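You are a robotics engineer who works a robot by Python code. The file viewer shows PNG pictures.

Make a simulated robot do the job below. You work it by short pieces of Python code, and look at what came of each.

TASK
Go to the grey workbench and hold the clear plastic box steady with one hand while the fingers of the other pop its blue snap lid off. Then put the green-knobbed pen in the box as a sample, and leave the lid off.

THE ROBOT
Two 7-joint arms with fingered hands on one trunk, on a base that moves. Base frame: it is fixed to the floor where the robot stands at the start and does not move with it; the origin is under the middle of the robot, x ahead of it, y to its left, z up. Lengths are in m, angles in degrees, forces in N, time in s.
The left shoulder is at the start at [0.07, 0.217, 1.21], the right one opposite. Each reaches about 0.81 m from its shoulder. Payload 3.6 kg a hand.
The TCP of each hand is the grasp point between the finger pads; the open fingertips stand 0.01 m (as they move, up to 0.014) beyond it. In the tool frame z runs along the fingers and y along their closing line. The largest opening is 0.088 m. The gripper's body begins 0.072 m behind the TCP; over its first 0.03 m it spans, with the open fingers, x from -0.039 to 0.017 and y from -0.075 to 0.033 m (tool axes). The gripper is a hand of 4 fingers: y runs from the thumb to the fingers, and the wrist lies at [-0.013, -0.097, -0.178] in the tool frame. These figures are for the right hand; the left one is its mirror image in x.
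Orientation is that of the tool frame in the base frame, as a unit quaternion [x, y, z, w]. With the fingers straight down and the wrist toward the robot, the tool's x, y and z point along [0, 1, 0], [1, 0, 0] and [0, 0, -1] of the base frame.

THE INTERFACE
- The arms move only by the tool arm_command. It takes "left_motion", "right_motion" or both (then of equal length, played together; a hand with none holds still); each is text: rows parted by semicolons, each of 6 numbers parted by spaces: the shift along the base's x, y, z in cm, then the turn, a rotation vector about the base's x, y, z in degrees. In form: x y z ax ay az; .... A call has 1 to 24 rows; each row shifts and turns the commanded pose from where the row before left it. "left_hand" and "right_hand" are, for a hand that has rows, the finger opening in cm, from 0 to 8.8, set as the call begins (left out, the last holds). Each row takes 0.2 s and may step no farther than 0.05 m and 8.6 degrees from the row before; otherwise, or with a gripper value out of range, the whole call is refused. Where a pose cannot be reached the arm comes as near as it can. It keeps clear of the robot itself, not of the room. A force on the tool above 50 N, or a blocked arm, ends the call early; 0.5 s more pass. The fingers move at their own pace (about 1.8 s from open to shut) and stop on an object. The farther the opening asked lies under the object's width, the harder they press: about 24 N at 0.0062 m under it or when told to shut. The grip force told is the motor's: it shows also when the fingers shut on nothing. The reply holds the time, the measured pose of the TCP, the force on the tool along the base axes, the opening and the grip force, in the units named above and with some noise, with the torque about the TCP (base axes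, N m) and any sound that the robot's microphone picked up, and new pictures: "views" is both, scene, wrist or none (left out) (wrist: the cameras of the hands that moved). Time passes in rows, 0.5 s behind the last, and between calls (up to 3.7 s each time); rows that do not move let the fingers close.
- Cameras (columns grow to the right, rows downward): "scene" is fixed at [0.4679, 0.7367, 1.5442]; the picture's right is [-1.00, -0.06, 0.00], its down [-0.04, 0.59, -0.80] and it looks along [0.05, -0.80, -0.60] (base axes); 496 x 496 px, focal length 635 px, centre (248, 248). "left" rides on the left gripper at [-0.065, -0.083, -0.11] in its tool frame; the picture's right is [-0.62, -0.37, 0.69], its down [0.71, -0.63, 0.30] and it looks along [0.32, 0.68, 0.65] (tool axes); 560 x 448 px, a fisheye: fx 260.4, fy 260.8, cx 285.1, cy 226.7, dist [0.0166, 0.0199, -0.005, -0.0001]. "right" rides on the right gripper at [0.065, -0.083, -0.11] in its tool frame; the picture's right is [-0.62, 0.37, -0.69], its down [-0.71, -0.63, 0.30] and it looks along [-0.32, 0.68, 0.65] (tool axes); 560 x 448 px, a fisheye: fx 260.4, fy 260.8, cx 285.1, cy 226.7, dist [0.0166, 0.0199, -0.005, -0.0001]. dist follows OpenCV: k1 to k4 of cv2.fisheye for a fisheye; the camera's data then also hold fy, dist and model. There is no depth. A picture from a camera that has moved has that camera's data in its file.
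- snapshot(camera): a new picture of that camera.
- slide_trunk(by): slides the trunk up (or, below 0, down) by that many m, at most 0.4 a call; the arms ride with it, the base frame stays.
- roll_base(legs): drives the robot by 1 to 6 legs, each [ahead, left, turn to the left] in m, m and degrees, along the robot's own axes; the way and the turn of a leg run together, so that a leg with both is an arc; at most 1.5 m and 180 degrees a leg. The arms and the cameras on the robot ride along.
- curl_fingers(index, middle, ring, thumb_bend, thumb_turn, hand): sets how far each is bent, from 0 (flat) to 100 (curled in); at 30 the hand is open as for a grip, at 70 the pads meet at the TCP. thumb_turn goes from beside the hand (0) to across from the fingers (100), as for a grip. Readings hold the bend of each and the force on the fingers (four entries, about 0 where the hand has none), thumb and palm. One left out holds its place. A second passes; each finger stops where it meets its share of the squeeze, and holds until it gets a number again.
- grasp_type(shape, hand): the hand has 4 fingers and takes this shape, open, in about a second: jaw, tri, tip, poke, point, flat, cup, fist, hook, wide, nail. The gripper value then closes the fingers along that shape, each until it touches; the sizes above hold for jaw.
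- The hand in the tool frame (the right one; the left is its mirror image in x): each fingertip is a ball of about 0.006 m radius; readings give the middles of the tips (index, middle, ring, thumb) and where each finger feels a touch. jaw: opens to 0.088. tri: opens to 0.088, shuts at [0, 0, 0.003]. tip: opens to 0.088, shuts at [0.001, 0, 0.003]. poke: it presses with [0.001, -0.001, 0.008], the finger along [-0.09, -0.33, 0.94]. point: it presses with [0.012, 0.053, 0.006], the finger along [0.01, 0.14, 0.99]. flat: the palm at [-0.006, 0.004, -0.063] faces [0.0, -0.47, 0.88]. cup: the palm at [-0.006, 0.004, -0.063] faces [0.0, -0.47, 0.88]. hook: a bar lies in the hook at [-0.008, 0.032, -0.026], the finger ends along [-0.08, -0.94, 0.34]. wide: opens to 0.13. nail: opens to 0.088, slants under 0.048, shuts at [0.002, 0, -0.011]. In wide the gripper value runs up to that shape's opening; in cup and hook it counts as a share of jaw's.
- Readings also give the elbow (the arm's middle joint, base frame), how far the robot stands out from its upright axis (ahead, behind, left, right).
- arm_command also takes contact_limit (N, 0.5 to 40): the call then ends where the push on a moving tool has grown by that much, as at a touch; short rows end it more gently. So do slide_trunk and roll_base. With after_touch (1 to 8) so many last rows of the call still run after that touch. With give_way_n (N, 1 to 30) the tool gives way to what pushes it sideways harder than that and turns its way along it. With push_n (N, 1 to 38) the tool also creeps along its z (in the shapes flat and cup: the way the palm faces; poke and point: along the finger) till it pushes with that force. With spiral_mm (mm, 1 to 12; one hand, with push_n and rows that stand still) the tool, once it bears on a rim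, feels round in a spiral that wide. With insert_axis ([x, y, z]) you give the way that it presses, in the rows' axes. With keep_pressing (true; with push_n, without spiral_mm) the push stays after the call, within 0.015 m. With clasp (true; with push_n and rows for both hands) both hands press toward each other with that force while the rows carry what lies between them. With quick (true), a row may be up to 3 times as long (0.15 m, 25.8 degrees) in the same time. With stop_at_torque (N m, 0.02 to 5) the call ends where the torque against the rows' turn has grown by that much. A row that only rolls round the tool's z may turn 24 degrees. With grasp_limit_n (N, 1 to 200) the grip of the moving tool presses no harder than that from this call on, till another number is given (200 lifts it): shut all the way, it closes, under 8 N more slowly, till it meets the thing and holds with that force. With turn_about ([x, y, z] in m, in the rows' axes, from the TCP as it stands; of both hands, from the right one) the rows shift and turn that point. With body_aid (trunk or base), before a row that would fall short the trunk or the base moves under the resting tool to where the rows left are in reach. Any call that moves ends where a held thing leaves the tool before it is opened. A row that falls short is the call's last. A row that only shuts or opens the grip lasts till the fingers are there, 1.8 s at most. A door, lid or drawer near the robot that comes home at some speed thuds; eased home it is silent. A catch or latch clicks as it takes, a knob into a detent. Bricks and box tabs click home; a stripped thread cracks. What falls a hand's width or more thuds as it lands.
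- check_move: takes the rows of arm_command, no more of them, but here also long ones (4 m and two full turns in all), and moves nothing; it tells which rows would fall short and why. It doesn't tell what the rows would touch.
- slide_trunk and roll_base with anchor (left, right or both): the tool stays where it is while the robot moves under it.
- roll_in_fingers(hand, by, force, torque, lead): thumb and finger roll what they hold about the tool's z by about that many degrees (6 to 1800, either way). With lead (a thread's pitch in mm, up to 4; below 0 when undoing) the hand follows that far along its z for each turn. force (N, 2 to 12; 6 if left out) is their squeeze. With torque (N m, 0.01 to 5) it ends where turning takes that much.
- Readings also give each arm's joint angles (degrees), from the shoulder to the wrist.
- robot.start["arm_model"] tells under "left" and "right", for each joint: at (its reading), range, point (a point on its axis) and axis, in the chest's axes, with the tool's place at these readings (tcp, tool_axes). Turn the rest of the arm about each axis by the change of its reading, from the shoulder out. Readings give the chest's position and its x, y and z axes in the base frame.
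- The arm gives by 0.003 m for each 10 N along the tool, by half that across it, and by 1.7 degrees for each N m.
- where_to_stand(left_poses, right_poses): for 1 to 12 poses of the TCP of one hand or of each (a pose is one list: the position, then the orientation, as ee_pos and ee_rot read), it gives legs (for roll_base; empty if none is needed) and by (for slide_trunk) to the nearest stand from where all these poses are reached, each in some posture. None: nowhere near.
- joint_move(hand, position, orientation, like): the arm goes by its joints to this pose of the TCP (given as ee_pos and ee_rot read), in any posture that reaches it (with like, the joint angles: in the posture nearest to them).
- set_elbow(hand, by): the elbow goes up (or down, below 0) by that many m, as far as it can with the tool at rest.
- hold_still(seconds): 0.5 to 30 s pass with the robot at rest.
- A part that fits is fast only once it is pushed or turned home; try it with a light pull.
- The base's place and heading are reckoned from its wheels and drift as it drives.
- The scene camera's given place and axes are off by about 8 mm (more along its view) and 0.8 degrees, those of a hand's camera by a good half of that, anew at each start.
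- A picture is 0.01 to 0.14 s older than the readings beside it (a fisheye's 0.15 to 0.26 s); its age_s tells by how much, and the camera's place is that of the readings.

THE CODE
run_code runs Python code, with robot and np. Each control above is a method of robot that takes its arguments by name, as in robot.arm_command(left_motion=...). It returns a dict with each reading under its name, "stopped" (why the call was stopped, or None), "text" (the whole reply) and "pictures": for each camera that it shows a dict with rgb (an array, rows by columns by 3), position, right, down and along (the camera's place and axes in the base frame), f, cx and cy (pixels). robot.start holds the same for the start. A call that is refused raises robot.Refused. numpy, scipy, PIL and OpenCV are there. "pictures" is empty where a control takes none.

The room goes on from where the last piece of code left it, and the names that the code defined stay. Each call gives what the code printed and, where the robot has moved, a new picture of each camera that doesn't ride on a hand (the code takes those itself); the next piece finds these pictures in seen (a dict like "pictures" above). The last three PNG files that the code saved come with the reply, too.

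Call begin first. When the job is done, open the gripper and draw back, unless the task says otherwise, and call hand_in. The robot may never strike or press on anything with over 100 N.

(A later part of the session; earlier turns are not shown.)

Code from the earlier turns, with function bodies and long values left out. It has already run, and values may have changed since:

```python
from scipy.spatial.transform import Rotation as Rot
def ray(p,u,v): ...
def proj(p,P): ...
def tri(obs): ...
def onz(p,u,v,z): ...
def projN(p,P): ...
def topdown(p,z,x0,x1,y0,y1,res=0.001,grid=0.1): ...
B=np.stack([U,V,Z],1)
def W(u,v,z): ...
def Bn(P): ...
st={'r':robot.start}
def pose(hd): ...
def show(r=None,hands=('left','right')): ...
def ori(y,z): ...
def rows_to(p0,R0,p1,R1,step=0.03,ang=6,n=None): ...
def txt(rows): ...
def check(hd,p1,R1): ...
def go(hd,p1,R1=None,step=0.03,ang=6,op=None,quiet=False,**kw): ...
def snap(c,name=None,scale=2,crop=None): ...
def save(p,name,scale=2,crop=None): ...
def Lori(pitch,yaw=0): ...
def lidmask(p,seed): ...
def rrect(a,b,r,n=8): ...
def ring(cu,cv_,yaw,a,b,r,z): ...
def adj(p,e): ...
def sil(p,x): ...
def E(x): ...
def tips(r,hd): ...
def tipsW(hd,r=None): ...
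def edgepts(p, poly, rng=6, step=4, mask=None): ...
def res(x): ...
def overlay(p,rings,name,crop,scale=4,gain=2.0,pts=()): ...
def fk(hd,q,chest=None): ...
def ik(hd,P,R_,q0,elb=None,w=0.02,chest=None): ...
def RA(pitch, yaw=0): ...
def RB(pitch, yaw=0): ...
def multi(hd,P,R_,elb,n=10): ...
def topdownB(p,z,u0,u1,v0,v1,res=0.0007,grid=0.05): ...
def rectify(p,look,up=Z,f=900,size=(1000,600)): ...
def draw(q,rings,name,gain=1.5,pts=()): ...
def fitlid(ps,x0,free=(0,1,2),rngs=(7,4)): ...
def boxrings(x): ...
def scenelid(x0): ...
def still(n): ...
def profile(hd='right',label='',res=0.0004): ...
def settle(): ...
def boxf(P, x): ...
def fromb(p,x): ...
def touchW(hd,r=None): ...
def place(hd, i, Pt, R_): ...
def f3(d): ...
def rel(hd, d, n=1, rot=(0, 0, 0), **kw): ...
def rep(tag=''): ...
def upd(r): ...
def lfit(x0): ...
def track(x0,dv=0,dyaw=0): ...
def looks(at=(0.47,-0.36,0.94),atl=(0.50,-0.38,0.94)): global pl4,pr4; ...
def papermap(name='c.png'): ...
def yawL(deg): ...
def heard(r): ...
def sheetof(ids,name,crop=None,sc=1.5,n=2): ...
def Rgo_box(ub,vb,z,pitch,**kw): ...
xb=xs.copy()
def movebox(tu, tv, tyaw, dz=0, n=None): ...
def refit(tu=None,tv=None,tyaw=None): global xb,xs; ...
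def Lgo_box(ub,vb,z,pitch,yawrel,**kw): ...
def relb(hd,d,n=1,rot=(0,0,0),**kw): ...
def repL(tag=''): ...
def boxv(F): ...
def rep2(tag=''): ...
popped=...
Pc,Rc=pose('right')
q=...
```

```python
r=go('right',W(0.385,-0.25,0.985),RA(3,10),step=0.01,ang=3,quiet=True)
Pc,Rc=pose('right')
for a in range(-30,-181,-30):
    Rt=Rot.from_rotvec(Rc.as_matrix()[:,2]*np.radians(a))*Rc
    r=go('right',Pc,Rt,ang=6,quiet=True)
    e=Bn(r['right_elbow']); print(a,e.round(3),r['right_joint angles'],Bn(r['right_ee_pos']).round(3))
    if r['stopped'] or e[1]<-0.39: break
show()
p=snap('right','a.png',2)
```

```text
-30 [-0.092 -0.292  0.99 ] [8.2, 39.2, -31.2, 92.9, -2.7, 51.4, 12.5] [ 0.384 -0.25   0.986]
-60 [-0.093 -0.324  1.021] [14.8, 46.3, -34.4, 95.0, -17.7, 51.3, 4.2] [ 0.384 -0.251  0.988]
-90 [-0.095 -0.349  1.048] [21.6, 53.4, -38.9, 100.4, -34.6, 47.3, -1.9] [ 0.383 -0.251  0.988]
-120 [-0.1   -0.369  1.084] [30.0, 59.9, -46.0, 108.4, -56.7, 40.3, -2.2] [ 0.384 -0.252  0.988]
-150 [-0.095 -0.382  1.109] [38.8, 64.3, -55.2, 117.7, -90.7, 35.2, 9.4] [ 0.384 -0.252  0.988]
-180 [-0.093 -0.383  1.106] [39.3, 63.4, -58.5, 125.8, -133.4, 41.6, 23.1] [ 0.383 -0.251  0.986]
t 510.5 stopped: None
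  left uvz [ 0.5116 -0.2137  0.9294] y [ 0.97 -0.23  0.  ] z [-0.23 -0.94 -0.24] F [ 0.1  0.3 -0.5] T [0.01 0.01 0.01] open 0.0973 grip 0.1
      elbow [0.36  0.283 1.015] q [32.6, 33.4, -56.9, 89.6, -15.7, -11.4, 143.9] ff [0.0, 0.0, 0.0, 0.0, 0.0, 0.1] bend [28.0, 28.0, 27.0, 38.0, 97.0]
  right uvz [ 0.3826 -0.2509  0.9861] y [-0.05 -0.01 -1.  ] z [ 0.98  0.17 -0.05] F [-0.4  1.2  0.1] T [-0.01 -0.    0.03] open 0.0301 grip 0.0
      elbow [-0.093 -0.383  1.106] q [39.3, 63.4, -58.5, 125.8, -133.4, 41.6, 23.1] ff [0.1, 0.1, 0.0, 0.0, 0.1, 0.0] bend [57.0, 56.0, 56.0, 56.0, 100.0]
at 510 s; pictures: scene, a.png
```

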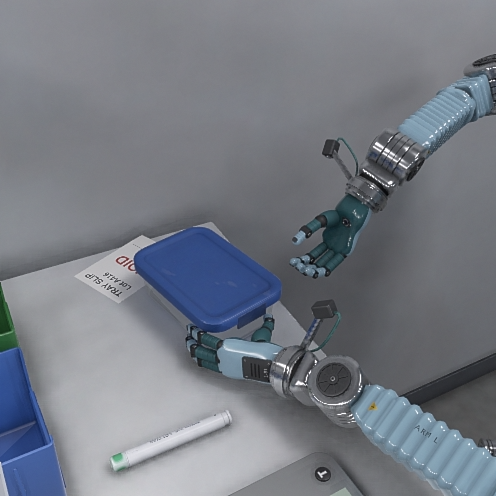

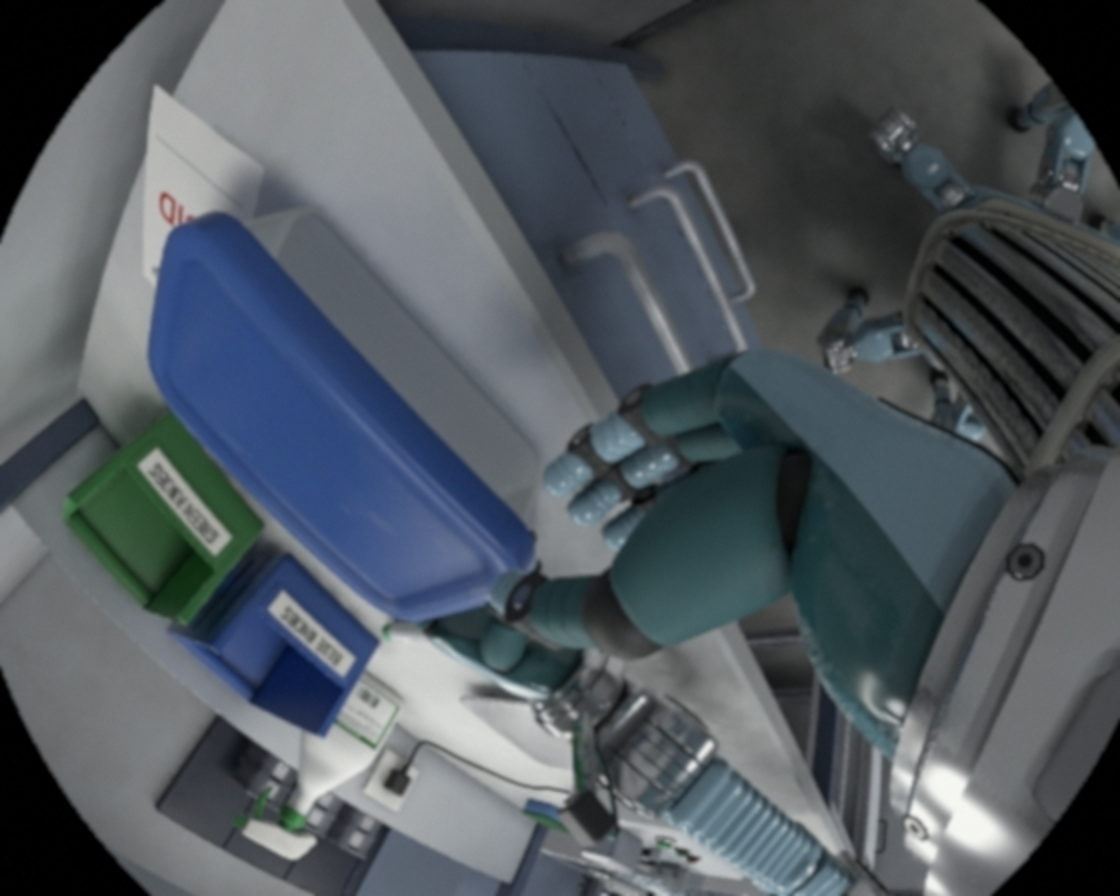

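```python
def curl(i,m,rg,tb=20,tt=100,hd='right'):
    return upd(robot.curl_fingers(index=i,middle=m,ring=rg,thumb_bend=tb,thumb_turn=tt,hand=hd))
CK={}
for b in (20,30,40,50,60,70,80):
    r=curl(b,b,b,10); CK[b]=np.array(r['right_fingertips']); print(b,r['right_bend'],r['right_fingertips'])
r=curl(30,30,55,10); print(r['right_bend'],r['right_fingertips'])
p=snap('scene','a.png',4,(230,130,430,330))
```

```text
20 [26.0, 21.0, 23.0, 18.0, 95.0] [[0.0061, 0.0555, -0.0008], [-0.0093, 0.0638, 0.001], [-0.0245, 0.0589, -0.0034], [0.0008, -0.0609, -0.0029]]
30 [31.0, 30.0, 30.0, 16.0, 95.0] [[0.0048, 0.0487, 0.0018], [-0.0087, 0.0496, 0.0041], [-0.023, 0.0511, -0.0003], [0.0008, -0.0609, -0.0029]]
40 [39.0, 40.0, 40.0, 13.0, 95.0] [[0.005, 0.0393, 0.004], [-0.0085, 0.039, 0.003], [-0.0234, 0.0401, 0.0004], [0.0013, -0.0614, -0.0035]]
50 [49.0, 50.0, 50.0, 11.0, 95.0] [[0.0045, 0.0282, 0.004], [-0.009, 0.0284, 0.0024], [-0.0234, 0.0288, 0.0003], [0.0013, -0.0614, -0.0035]]
60 [59.0, 60.0, 60.0, 10.0, 95.0] [[0.0048, 0.0171, 0.0039], [-0.0094, 0.017, 0.0035], [-0.0234, 0.017, -0.0003], [0.0013, -0.0614, -0.0035]]
70 [70.0, 70.0, 70.0, 9.0, 95.0] [[0.0053, 0.0065, 0.0028], [-0.0095, 0.0061, 0.0028], [-0.0225, 0.0076, 0.0005], [0.0013, -0.0614, -0.0035]]
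80 [78.0, 79.0, 80.0, 9.0, 96.0] [[0.0045, -0.0079, -0.0082], [-0.0086, -0.0075, -0.0122], [-0.0219, -0.0097, -0.0167], [0.0015, -0.0628, -0.0039]]
[42.0, 41.0, 56.0, 8.0, 96.0] [[0.0043, 0.0358, 0.0038], [-0.0095, 0.0354, 0.0061], [-0.0229, 0.0215, 0.0002], [0.0015, -0.0628, -0.0039]]
at 519 s; pictures: scene, a.png
```

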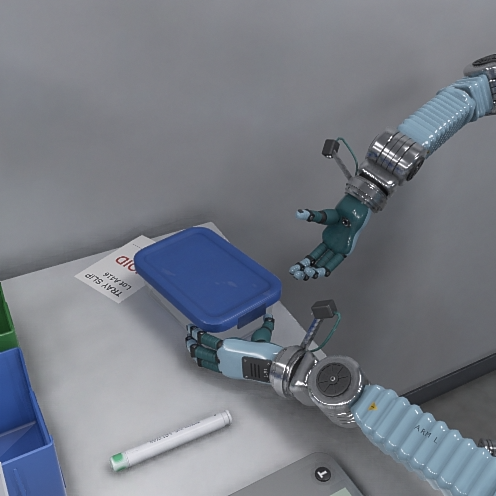

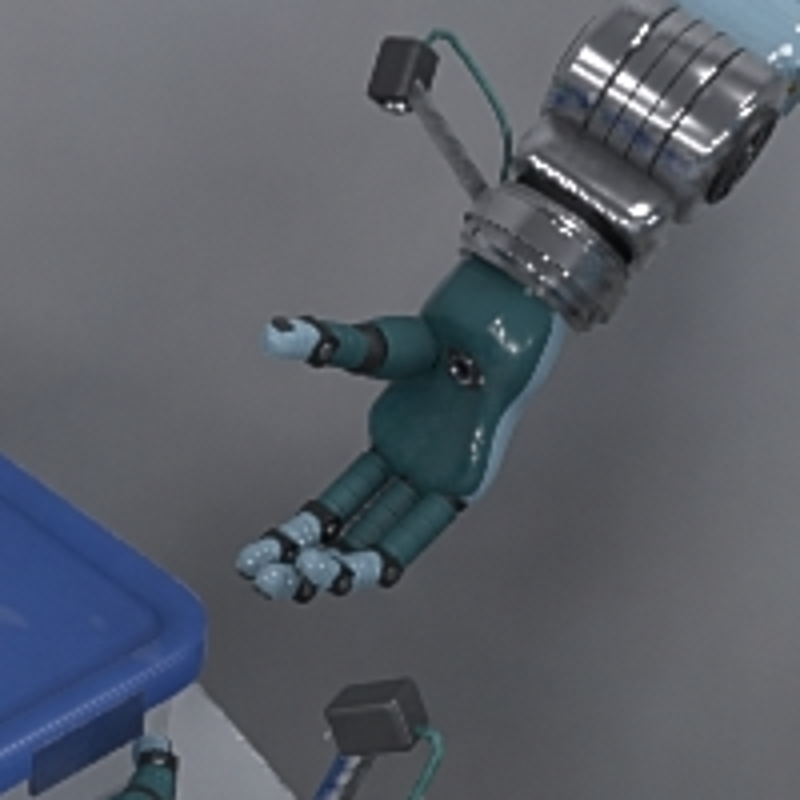

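```python
r=curl(25,25,46,10); r=curl(25,25,46,10); print(r['right_bend'],r['right_fingertips'])
refit()
RRB=lambda: RB(0,np.degrees(xb[2])+6)
Pt=place('right',1,fromb([-0.092,0.052,0.926],xb),RRB()); print(Bn(Pt))
check('right',Pt,RRB())
r=go('right',Pt,RRB(),step=0.008,ang=3,contact_limit=6)
print(boxf(tipsW('right'),xb).round(4))
looks(at=(0.45,-0.25,0.93),atl=(0.45,-0.25,0.93))
```

```text
[27.0, 25.0, 47.0, 8.0, 96.0] [[0.0046, 0.052, 0.0001], [-0.009, 0.0565, 0.0021], [-0.0235, 0.0322, 0.0001], [0.0015, -0.0628, -0.0039]]
fit [ 0.5134 -0.2946  0.2188] [50] 0.26
box [ 0.514  -0.2932] 12.6
[ 0.4138 -0.2717  0.9825]
every row is in reach
right fingertips at the last pose, as now bent (base frame): [[0.499, -0.018, 0.93], [0.489, -0.008, 0.925], [0.477, -0.001, 0.95], [0.493, -0.019, 1.045]]
t 522.9 stopped: None
  right uvz [ 0.4136 -0.2714  0.9816] y [-0.  0. -1.] z [0.95 0.32 0.  ] F [-0.  -0.2  0. ] T [-0.02  0.01  0.01] open 0.1011 grip 0.1
      elbow [-0.075 -0.384  1.109] q [44.4, 60.3, -60.9, 113.2, -110.8, 34.4, -3.6] ff [0.0, 0.0, 0.1, 0.1, 0.0, 0.1] bend [26.0, 25.0, 47.0, 8.0, 96.0]
[[-0.0918  0.0384  0.9294]
 [-0.0921  0.0525  0.9251]
 [-0.0955  0.0666  0.9495]
 [-0.0969  0.041   1.0444]]
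at 523 s; pictures: scene, b.png, a.png
```

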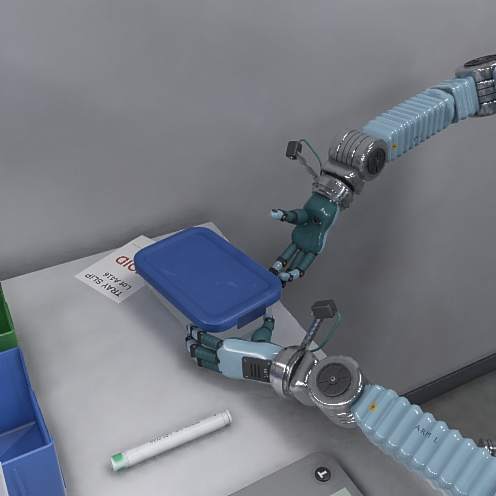

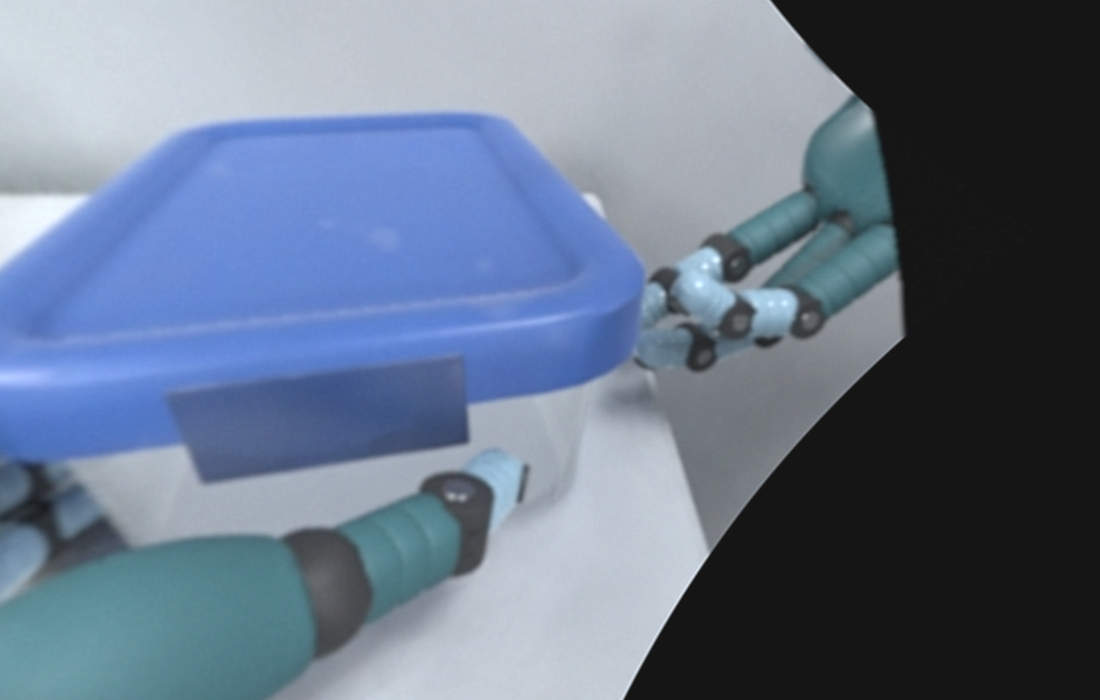

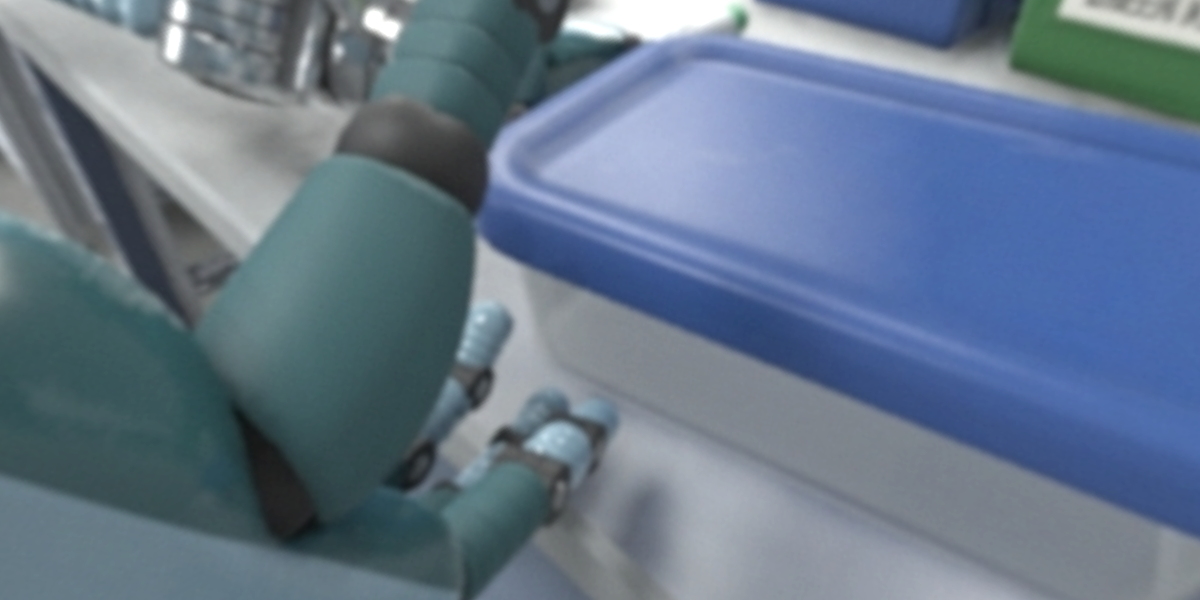

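```python
def rep3(tag=''):
    r=st['r']
    print(tag,'R F',boxv(r['right_wrist_force']).round(1),'ff',r['right_finger forces'],'bend',r['right_bend'][:3],'tips',boxf(tipsW('right'),xb)[:3].round(4).tolist(),'touch',f3(touchW('right')),'\n     L F',boxv(r['left_wrist_force']).round(1),'ff',r['left_finger forces'],'tips',boxf(tipsW('left'),xb)[[0,3]].round(4).tolist(),'touch',f3(touchW('left')))
relb('right',[0.004,0,-0.009],3,contact_limit=4); rep3('low')
relb('right',[0.014,0,0],4,contact_limit=4); rep3('in')
relb('left',[0.0,-0.0035,0.0005],2); rep3('Lin')
for k in range(5):
    relb('right',[0.002,0,0],1); rep3('in%d'%k)
    if sum(st['r']['right_finger forces'][:3])>1.5: break
refit(); rep3()
looks(at=(0.45,-0.25,0.93),atl=(0.45,-0.25,0.93))
```

```text
low R F [ 0.  -0.4  1.5] ff [0.0, 0.0, 0.0, 0.0, 0.0, 0.0] bend [26.0, 25.0, 47.0] tips [[-0.0875, 0.0366, 0.9201], [-0.0871, 0.0518, 0.9169], [-0.0906, 0.0659, 0.9413]] touch {} 
     L F [-0.1 -0.1 -0.7] ff [0.0, 0.1, 0.0, 0.0, 0.1, 0.1] tips [[0.0626, 0.0534, 0.9349], [-0.033, 0.102, 0.9292]] touch {}
in R F [ 0.9 -0.6  0.5] ff [0.1, 0.1, 0.0, 0.1, 0.1, 0.1] bend [26.0, 25.0, 47.0] tips [[-0.0746, 0.0356, 0.9197], [-0.0743, 0.0507, 0.9165], [-0.0778, 0.0648, 0.9409]] touch {} 
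     L F [ 0.4 -0.1  0.2] ff [0.1, 0.0, 0.0, 0.1, 0.0, 0.0] tips [[0.0627, 0.0534, 0.9347], [-0.0329, 0.1021, 0.9292]] touch {}
Lin R F [-1.1  0.1  0.5] ff [0.0, 0.0, 0.0, 0.1, 0.0, 0.0] bend [26.0, 25.0, 47.0] tips [[-0.0745, 0.0358, 0.9198], [-0.0741, 0.051, 0.9166], [-0.0775, 0.0651, 0.941]] touch {} 
     L F [-0.3  0.6  0.9] ff [0.1, 0.0, 0.0, 0.0, 0.3, 0.0] tips [[0.0614, 0.0487, 0.9347], [-0.0342, 0.0973, 0.9292]] touch {}
in0 R F [ 0.  -0.3 -0.2] ff [0.0, 0.0, 0.1, 0.0, 0.0, 0.1] bend [26.0, 25.0, 47.0] tips [[-0.0724, 0.0367, 0.9197], [-0.072, 0.0518, 0.9165], [-0.0754, 0.066, 0.9409]] touch {} 
     L F [ 1.1 -0.3  0.2] ff [0.0, 0.0, 0.1, 0.1, 0.3, 0.1] tips [[0.0615, 0.0485, 0.9348], [-0.0341, 0.0971, 0.9291]] touch {3: [-0.0343, 0.0924, 0.9298]}
in1 R F [-0.1  0.4  0. ] ff [0.0, 0.0, 0.0, 0.0, 0.1, 0.0] bend [26.0, 25.0, 47.0] tips [[-0.069, 0.0359, 0.9204], [-0.0686, 0.051, 0.9172], [-0.072, 0.0652, 0.9416]] touch {} 
     L F [-0.2  0.6  0.1] ff [0.1, 0.0, 0.0, 0.1, 0.3, 0.1] tips [[0.0615, 0.0485, 0.9349], [-0.0341, 0.0971, 0.9292]] touch {3: [-0.0345, 0.0916, 0.9305]}
in2 R F [-1.3 -0.4  0. ] ff [0.1, 0.4, 0.1, 0.0, 0.0, 0.0] bend [26.0, 25.0, 47.0] tips [[-0.0675, 0.036, 0.9198], [-0.0671, 0.0511, 0.9166], [-0.0705, 0.0653, 0.941]] touch {1: [-0.0607, 0.0494, 0.9131]} 
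     L F [0.4 0.  0.6] ff [0.0, 0.0, 0.0, 0.0, 0.2, 0.0] tips [[0.0614, 0.0484, 0.9349], [-0.0342, 0.097, 0.9292]] touch {3: [-0.0353, 0.0931, 0.9301]}
in3 R F [-1.3 -1.1 -0.6] ff [0.1, 1.1, 0.0, 0.0, 0.1, 0.0] bend [26.0, 25.0, 47.0] tips [[-0.0668, 0.0369, 0.9191], [-0.0661, 0.0509, 0.9171], [-0.0695, 0.0651, 0.9415]] touch {1: [-0.0596, 0.0483, 0.9131]} 
     L F [ 1.  -0.1  0.1] ff [0.6, 0.0, 0.1, 0.0, 0.1, 0.0] tips [[0.0632, 0.0501, 0.9341], [-0.034, 0.097, 0.9294]] touch {0: [0.0569, 0.0491, 0.9347]}
in4 R F [-2.1  0.  -0.5] ff [0.3, 1.9, 0.0, 0.1, 0.0, 0.0] bend [26.0, 25.0, 47.0] tips [[-0.0652, 0.0369, 0.9181], [-0.065, 0.0525, 0.916], [-0.0683, 0.0666, 0.9404]] touch {1: [-0.0601, 0.0489, 0.9126]} 
     L F [ 2.  -0.5 -0.3] ff [1.9, 0.0, 0.0, 0.0, 0.0, 0.0] tips [[0.0628, 0.0486, 0.9342], [-0.0336, 0.0971, 0.9294]] touch {0: [0.0582, 0.0485, 0.9343]}
fit [ 0.5163 -0.2949  0.2144] [46] 0.22
box [ 0.5169 -0.2935] 12.3
 R F [-2.1  0.  -0.5] ff [0.3, 1.9, 0.0, 0.1, 0.0, 0.0] bend [26.0, 25.0, 47.0] tips [[-0.068, 0.0375, 0.9181], [-0.0679, 0.0531, 0.916], [-0.0713, 0.0672, 0.9404]] touch {1: [-0.063, 0.0495, 0.9126]} 
     L F [ 2.  -0.5 -0.3] ff [1.9, 0.0, 0.0, 0.0, 0.0, 0.0] tips [[0.0598, 0.0497, 0.9342], [-0.0368, 0.0978, 0.9294]] touch {0: [0.0552, 0.0496, 0.9343]}
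at 529 s; pictures: scene, b.png, a.png
```

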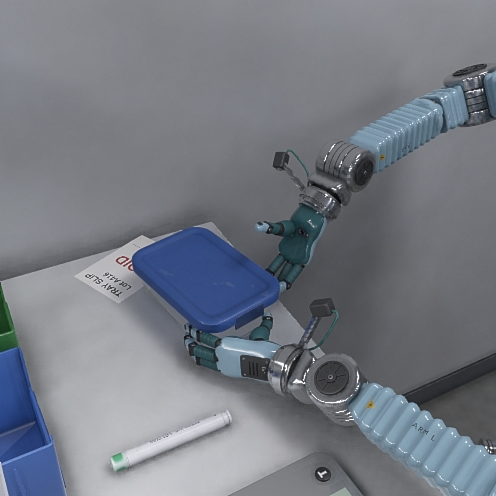

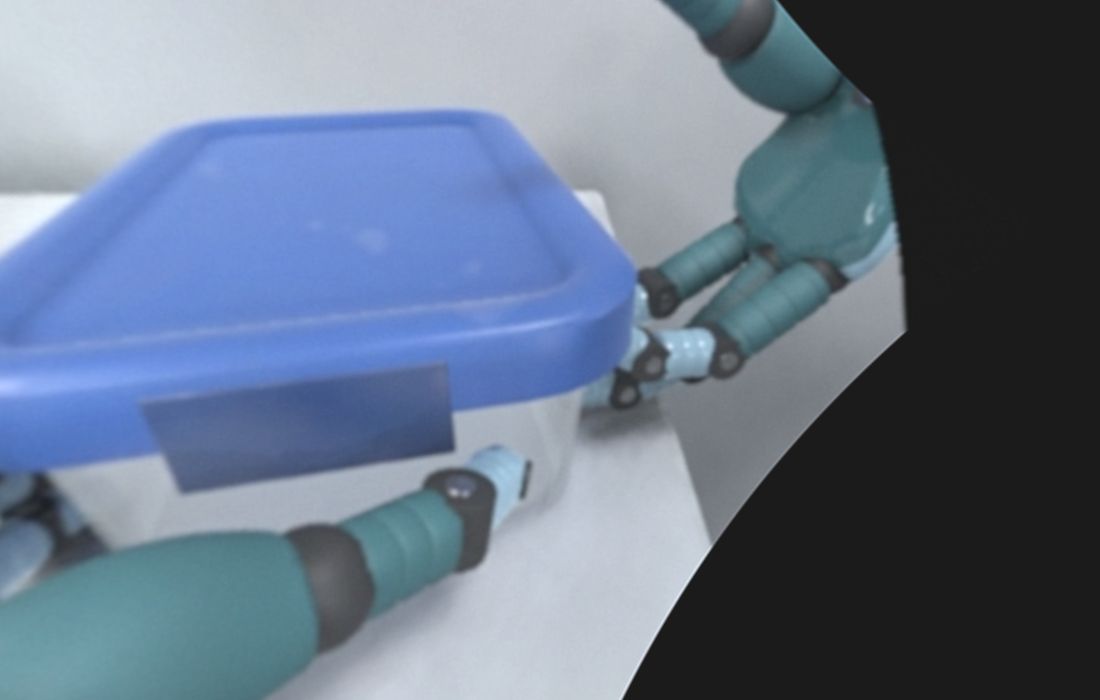

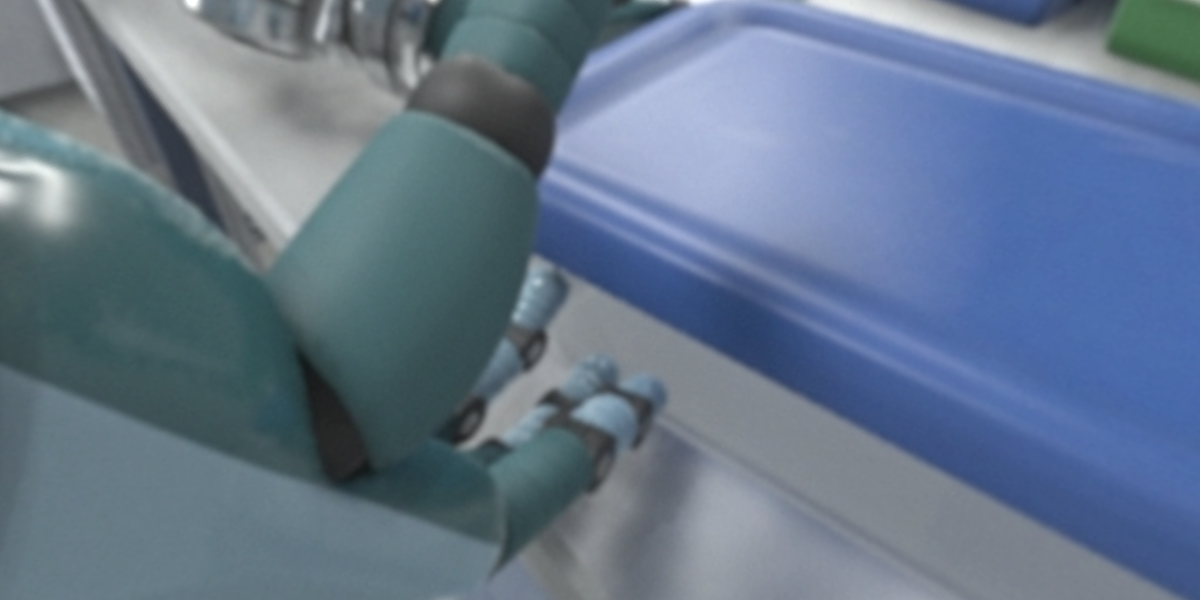

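```python
def both(dl,dr,n=1,**kw):
    c,s=np.cos(xb[2]),np.sin(xb[2]); M=B@np.array([[c,-s,0],[s,c,0],[0,0,1]])
    L=np.r_[M@np.array(dl,float)*100/n,0,0,0]; R_=np.r_[M@np.array(dr,float)*100/n,0,0,0]
    return upd(robot.arm_command(left_motion=txt([L]*n),right_motion=txt([R_]*n),**kw))
for k in range(6):
    both([-0.0012,-0.0003,0],[0.0006,0,0]); rep3('cl%d'%k)
    if abs(boxv(st['r']['left_wrist_force'])[0])>8.5 or st['r']['stopped']: break
r=upd(robot.curl_fingers(ring=54,thumb_turn=100,hand='right')); rep3('ring54')
refit(); rep3()
```

```text
cl0 R F [-3.8 -1.1 -0.3] ff [0.0, 3.2, 0.0, 0.0, 0.1, 0.1] bend [26.0, 25.0, 47.0] tips [[-0.0689, 0.0367, 0.9182], [-0.067, 0.0536, 0.9166], [-0.0721, 0.0662, 0.9415]] touch {1: [-0.0616, 0.0507, 0.9123]} 
     L F [ 3.8  0.8 -0.7] ff [3.0, 0.4, 0.0, 0.0, 0.4, 0.0] tips [[0.0614, 0.05, 0.9336], [-0.0368, 0.0978, 0.9292]] touch {0: [0.0562, 0.0501, 0.9351], 1: [0.0553, 0.0519, 0.9203], 3: [-0.0368, 0.0932, 0.9302]}
cl1 R F [-6.  -0.8  1.4] ff [0.0, 0.7, 5.9, 0.1, 0.0, 0.0] bend [25.0, 24.0, 46.0] tips [[-0.0686, 0.037, 0.9177], [-0.0686, 0.0528, 0.915], [-0.0711, 0.0667, 0.94]] touch {1: [-0.0622, 0.0492, 0.9124], 2: [-0.0643, 0.0632, 0.9392]} 
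     L F [ 5.4  0.7 -0.6] ff [5.7, 0.2, 0.0, 0.0, 0.3, 0.1] tips [[0.06, 0.0503, 0.9345], [-0.0386, 0.0988, 0.9293]] touch {0: [0.0567, 0.0668, 0.9393], 3: [-0.0382, 0.0925, 0.9304]}
cl2 R F [-5.7  0.7 -0.8] ff [0.0, 5.4, 0.0, 0.0, 0.0, 0.0] bend [25.0, 25.0, 46.0] tips [[-0.0698, 0.0375, 0.9177], [-0.0686, 0.0534, 0.9154], [-0.0715, 0.0659, 0.9393]] touch {1: [-0.0623, 0.05, 0.912]} 
     L F [5.4 0.5 0.5] ff [5.2, 0.2, 0.1, 0.0, 0.7, 0.0] tips [[0.0591, 0.0521, 0.9345], [-0.039, 0.0996, 0.9295]] touch {0: [0.0562, 0.0511, 0.9352], 3: [-0.0391, 0.0938, 0.93]}
cl3 R F [-8.3 -1.2  1.1] ff [0.0, 7.6, 0.0, 0.0, 0.0, 0.1] bend [25.0, 25.0, 46.0] tips [[-0.0701, 0.0372, 0.9179], [-0.0676, 0.0508, 0.9148], [-0.0718, 0.0656, 0.9395]] touch {1: [-0.0617, 0.0488, 0.9113]} 
     L F [6.9 0.5 0.1] ff [6.5, 0.5, 0.0, 0.0, 0.7, 0.0] tips [[0.0599, 0.0507, 0.9349], [-0.0381, 0.099, 0.9305]] touch {0: [0.0559, 0.0511, 0.9347], 1: [0.0556, 0.0533, 0.9208], 3: [-0.0383, 0.0929, 0.9303]}
cl4 R F [-7.8 -0.3  1.4] ff [0.1, 3.9, 4.0, 0.0, 0.1, 0.1] bend [25.0, 25.0, 46.0] tips [[-0.0694, 0.0385, 0.9174], [-0.069, 0.0532, 0.915], [-0.0712, 0.0669, 0.939]] touch {1: [-0.0636, 0.051, 0.9121], 2: [-0.0655, 0.0636, 0.9375]} 
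     L F [8.5 0.8 0. ] ff [7.9, 0.6, 0.1, 0.0, 0.9, 0.0] tips [[0.0592, 0.0508, 0.9339], [-0.0386, 0.0988, 0.93]] touch {0: [0.0549, 0.0512, 0.9349], 1: [0.0542, 0.0534, 0.9197], 3: [-0.0381, 0.0929, 0.9306]}
ring54 R F [-9.1  0.2 -0.8] ff [0.1, 3.5, 4.8, 0.1, 0.1, 0.0] bend [25.0, 24.0, 58.0] tips [[-0.0677, 0.0371, 0.9165], [-0.068, 0.0547, 0.9129], [-0.071, 0.0658, 0.9521]] touch {1: [-0.0625, 0.0521, 0.9096], 2: [-0.0639, 0.0653, 0.9518]} 
     L F [ 7.4 -0.3  0.3] ff [7.9, 0.3, 0.0, 0.0, 0.5, 0.0] tips [[0.0592, 0.0509, 0.9343], [-0.0381, 0.0986, 0.93]] touch {0: [0.0556, 0.051, 0.9344], 3: [-0.039, 0.0935, 0.9296]}
fit [ 0.5166 -0.2962  0.2098] [42] 0.8
box [ 0.5172 -0.2948] 12.1
 R F [-9.1  0.1 -0.8] ff [0.1, 3.5, 4.8, 0.1, 0.1, 0.0] bend [25.0, 24.0, 58.0] tips [[-0.0679, 0.0382, 0.9165], [-0.0683, 0.0558, 0.9129], [-0.0714, 0.0669, 0.9521]] touch {1: [-0.0627, 0.0532, 0.9096], 2: [-0.0643, 0.0664, 0.9518]} 
     L F [ 7.4 -0.3  0.3] ff [7.9, 0.3, 0.0, 0.0, 0.5, 0.0] tips [[0.0589, 0.0526, 0.9343], [-0.0386, 0.0999, 0.93]] touch {0: [0.0553, 0.0527, 0.9344], 3: [-0.0395, 0.0947, 0.9296]}
at 534 s; pictures: scene
```

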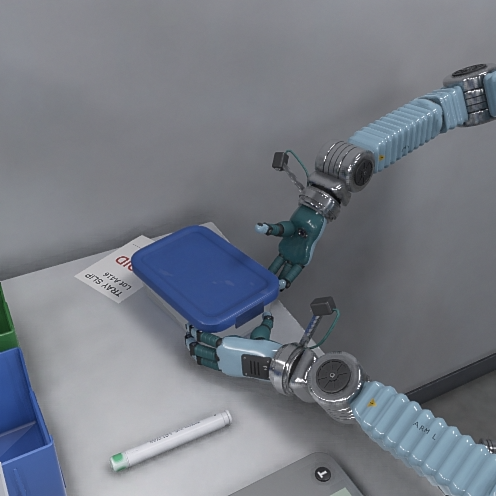

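```python
looks(at=(0.46,-0.29,0.93),atl=(0.48,-0.27,0.93))
p=snap('scene','c.png',4,(110,200,360,400))
r=settle(); rep3()
```

```text
R F [-9.3  0.1 -0.4] ff [0.0, 3.0, 6.0, 0.0, 0.1, 0.0] bend [25.0, 25.0, 59.0] tips [[-0.0682, 0.0377, 0.9163], [-0.0685, 0.0516, 0.9137], [-0.0717, 0.0671, 0.9535]] touch {1: [-0.0632, 0.0501, 0.9104], 2: [-0.0647, 0.0649, 0.9535]} 
     L F [ 9.2 -0.6 -0.6] ff [9.1, 0.0, 0.0, 0.0, 0.1, 0.1] tips [[0.0587, 0.0525, 0.9344], [-0.0375, 0.0986, 0.9313]] touch {0: [0.0561, 0.0509, 0.9358]}
at 535 s; pictures: scene, b.png, a.png, c.png
```

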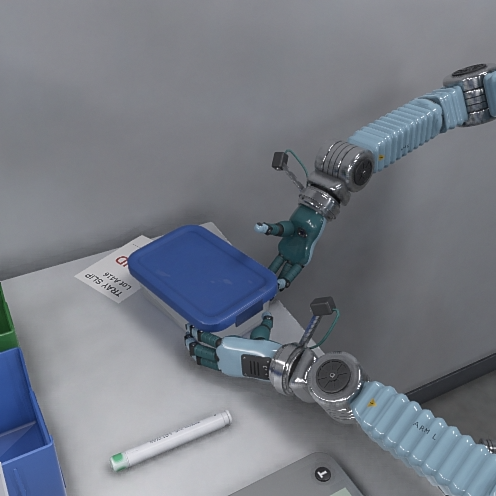

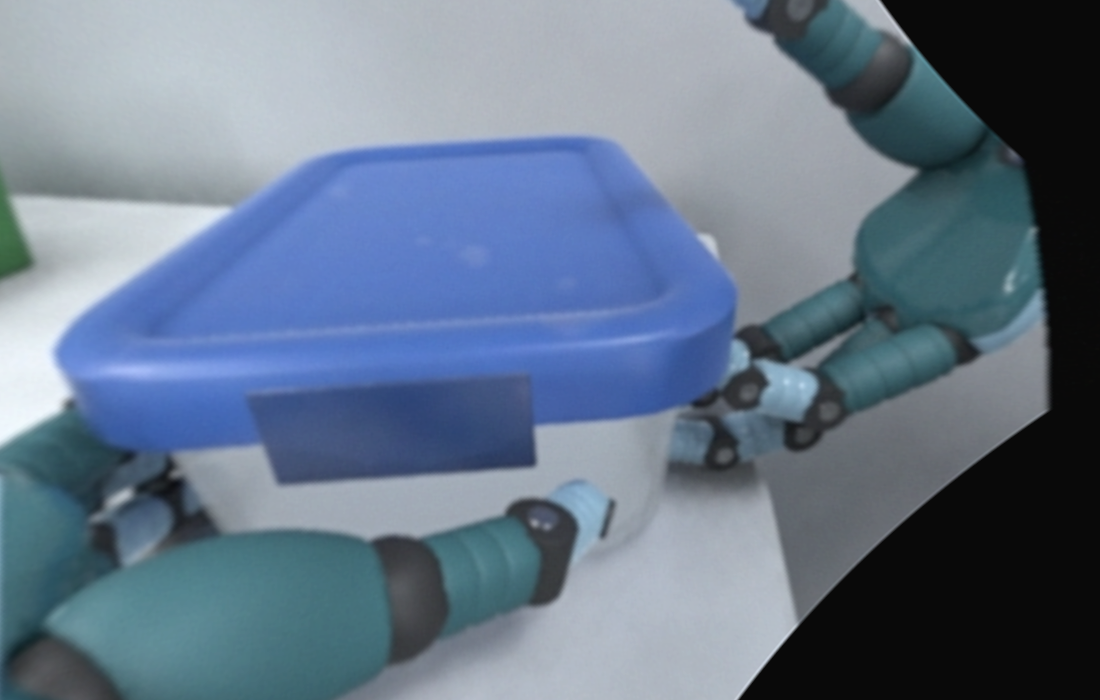

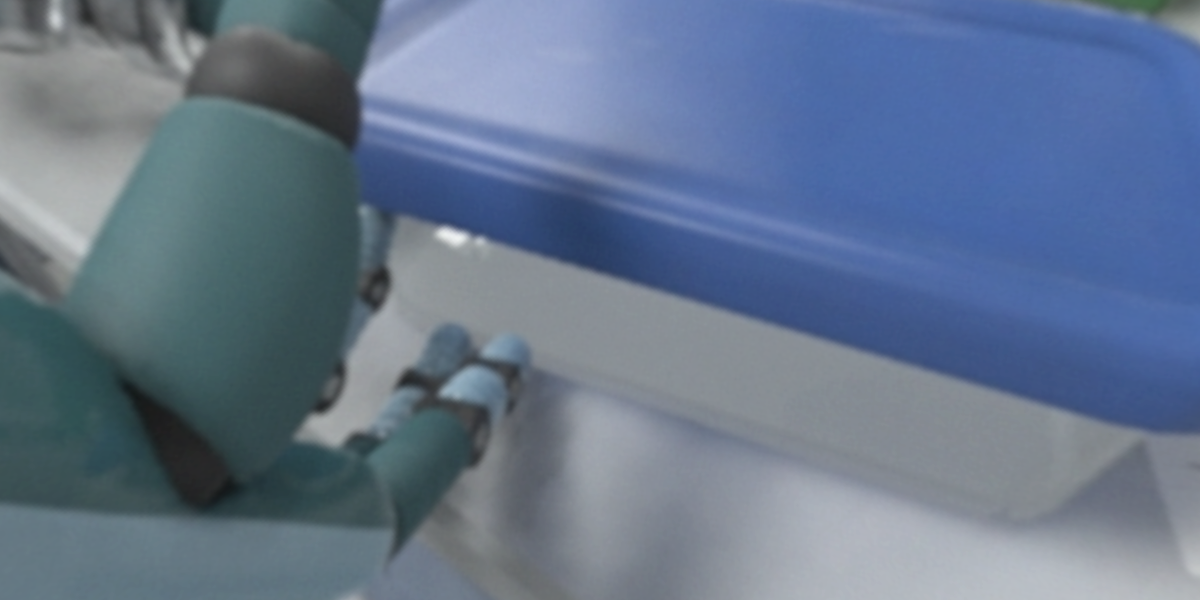

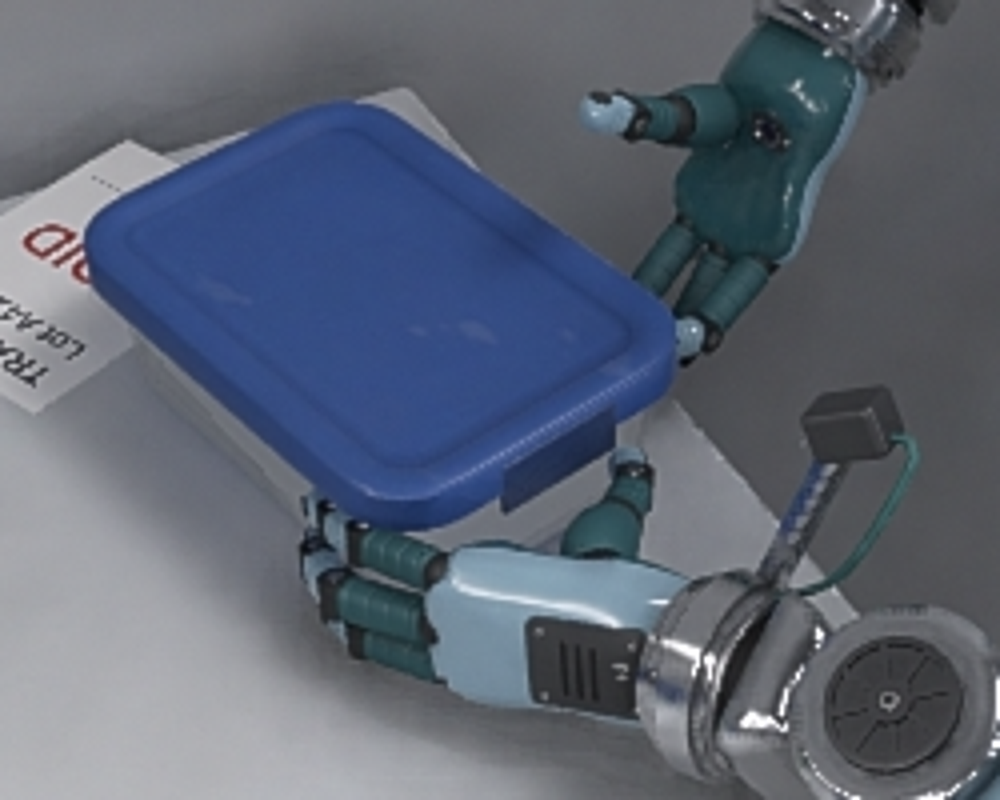

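```python
r=upd(robot.curl_fingers(ring=46,thumb_turn=100,hand='right')); rep3('ring46')
both([0.003,0,0],[-0.004,0,0],3); rep3('relax')
relb('right',[-0.003,0,0.002],2)
r=curl(28,27,47,10); r=settle(); print(r['right_fingertips'])
refit()
Rn=RB(-3,np.degrees(xb[2])+10)
Pt=place('right',1,fromb([-0.0705,0.050,0.918],xb),Rn)
r=go('right',Pt,Rn,step=0.003,ang=1.5,contact_limit=6); rep3('set')
```

```text
ring46 R F [-8.1 -0.8 -1.9] ff [0.0, 7.2, 2.6, 0.0, 0.1, 0.0] bend [25.0, 24.0, 45.0] tips [[-0.0687, 0.0371, 0.9157], [-0.0694, 0.0539, 0.9133], [-0.0732, 0.0675, 0.9369]] touch {1: [-0.0642, 0.0509, 0.9094], 2: [-0.0657, 0.0651, 0.9356]} 
     L F [ 8.5 -0.5  0.2] ff [8.6, 0.0, 0.0, 0.0, 0.0, 0.0] tips [[0.0562, 0.0529, 0.9363], [-0.0397, 0.0992, 0.9308]] touch {0: [0.0523, 0.0521, 0.9366]}
relax R F [-6.1 -1.  -1. ] ff [0.0, 5.4, 0.9, 0.1, 0.0, 0.0] bend [25.0, 24.0, 47.0] tips [[-0.0699, 0.0382, 0.9156], [-0.0709, 0.0577, 0.9135], [-0.0739, 0.0693, 0.9393]] touch {1: [-0.0643, 0.0559, 0.9096], 2: [-0.0671, 0.0651, 0.938]} 
     L F [6.3 0.5 0.5] ff [6.0, 0.0, 0.0, 0.1, 0.0, 0.0] tips [[0.0569, 0.052, 0.936], [-0.0366, 0.0992, 0.9322]] touch {0: [0.0529, 0.0515, 0.9358]}
[[0.0051, 0.0514, 0.0006], [-0.0131, 0.0539, 0.0043], [-0.0233, 0.0316, -0.0001], [0.0006, -0.0635, -0.0038]]
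fit [ 0.5158 -0.299   0.2611] [44] 0.64
box [ 0.5164 -0.2976] 15.0
t 543.4 stopped: None
  right uvz [ 0.4347 -0.2827  0.9716] y [ 0.05  0.02 -1.  ] z [0.91 0.42 0.06] F [-1.  -0.7 -0.8] T [-0.03  0.02 -0.01] open 0.0995 grip 0.4
      elbow [-0.058 -0.381  1.098] q [45.6, 56.2, -61.7, 102.8, -91.2, 32.0, -28.6] ff [0.0, 0.8, 0.1, 0.0, 0.1, 0.0] bend [28.0, 26.0, 47.0, 9.0, 96.0]
   left_touch [[-0.0059, 0.0469, 0.0031], None, None, None]
   right_touch [None, [-0.005, 0.0589, 0.008], None, None]
set R F [-1.1 -0.4 -0.8] ff [0.0, 0.8, 0.1, 0.0, 0.1, 0.0] bend [28.0, 26.0, 47.0] tips [[-0.0703, 0.0319, 0.9209], [-0.0712, 0.0455, 0.9162], [-0.078, 0.0585, 0.9404]] touch {1: [-0.0647, 0.0424, 0.9133]} 
     L F [0.7 0.5 0.9] ff [1.0, 0.0, 0.1, 0.1, 0.0, 0.0] tips [[0.0584, 0.0497, 0.9349], [-0.0339, 0.1019, 0.9306]] touch {0: [0.0526, 0.0493, 0.9347]}
at 543 s; pictures: scene
```

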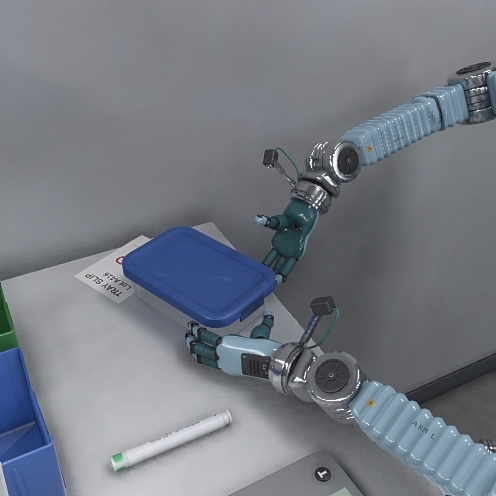

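```python
refit(0.526,-0.296,22); rep3(); papermap()
looks(at=(0.46,-0.29,0.93),atl=(0.48,-0.27,0.93))
```

```text
fit [ 0.5215 -0.304   0.3837] [51] 0.32
box [ 0.5221 -0.3026] 22.0
 R F [-1.2 -0.3 -0.8] ff [0.0, 0.8, 0.1, 0.0, 0.1, 0.0] bend [28.0, 26.0, 47.0] tips [[-0.0693, 0.047, 0.9209], [-0.0686, 0.0606, 0.9162], [-0.0737, 0.0744, 0.9404]] touch {1: [-0.0624, 0.0568, 0.9133]} 
     L F [0.8 0.5 0.9] ff [1.0, 0.0, 0.1, 0.1, 0.0, 0.0] tips [[0.0606, 0.049, 0.9349], [-0.0246, 0.112, 0.9306]] touch {0: [0.0548, 0.0493, 0.9347]}
at 543 s; pictures: c.png, b.png, a.png
```

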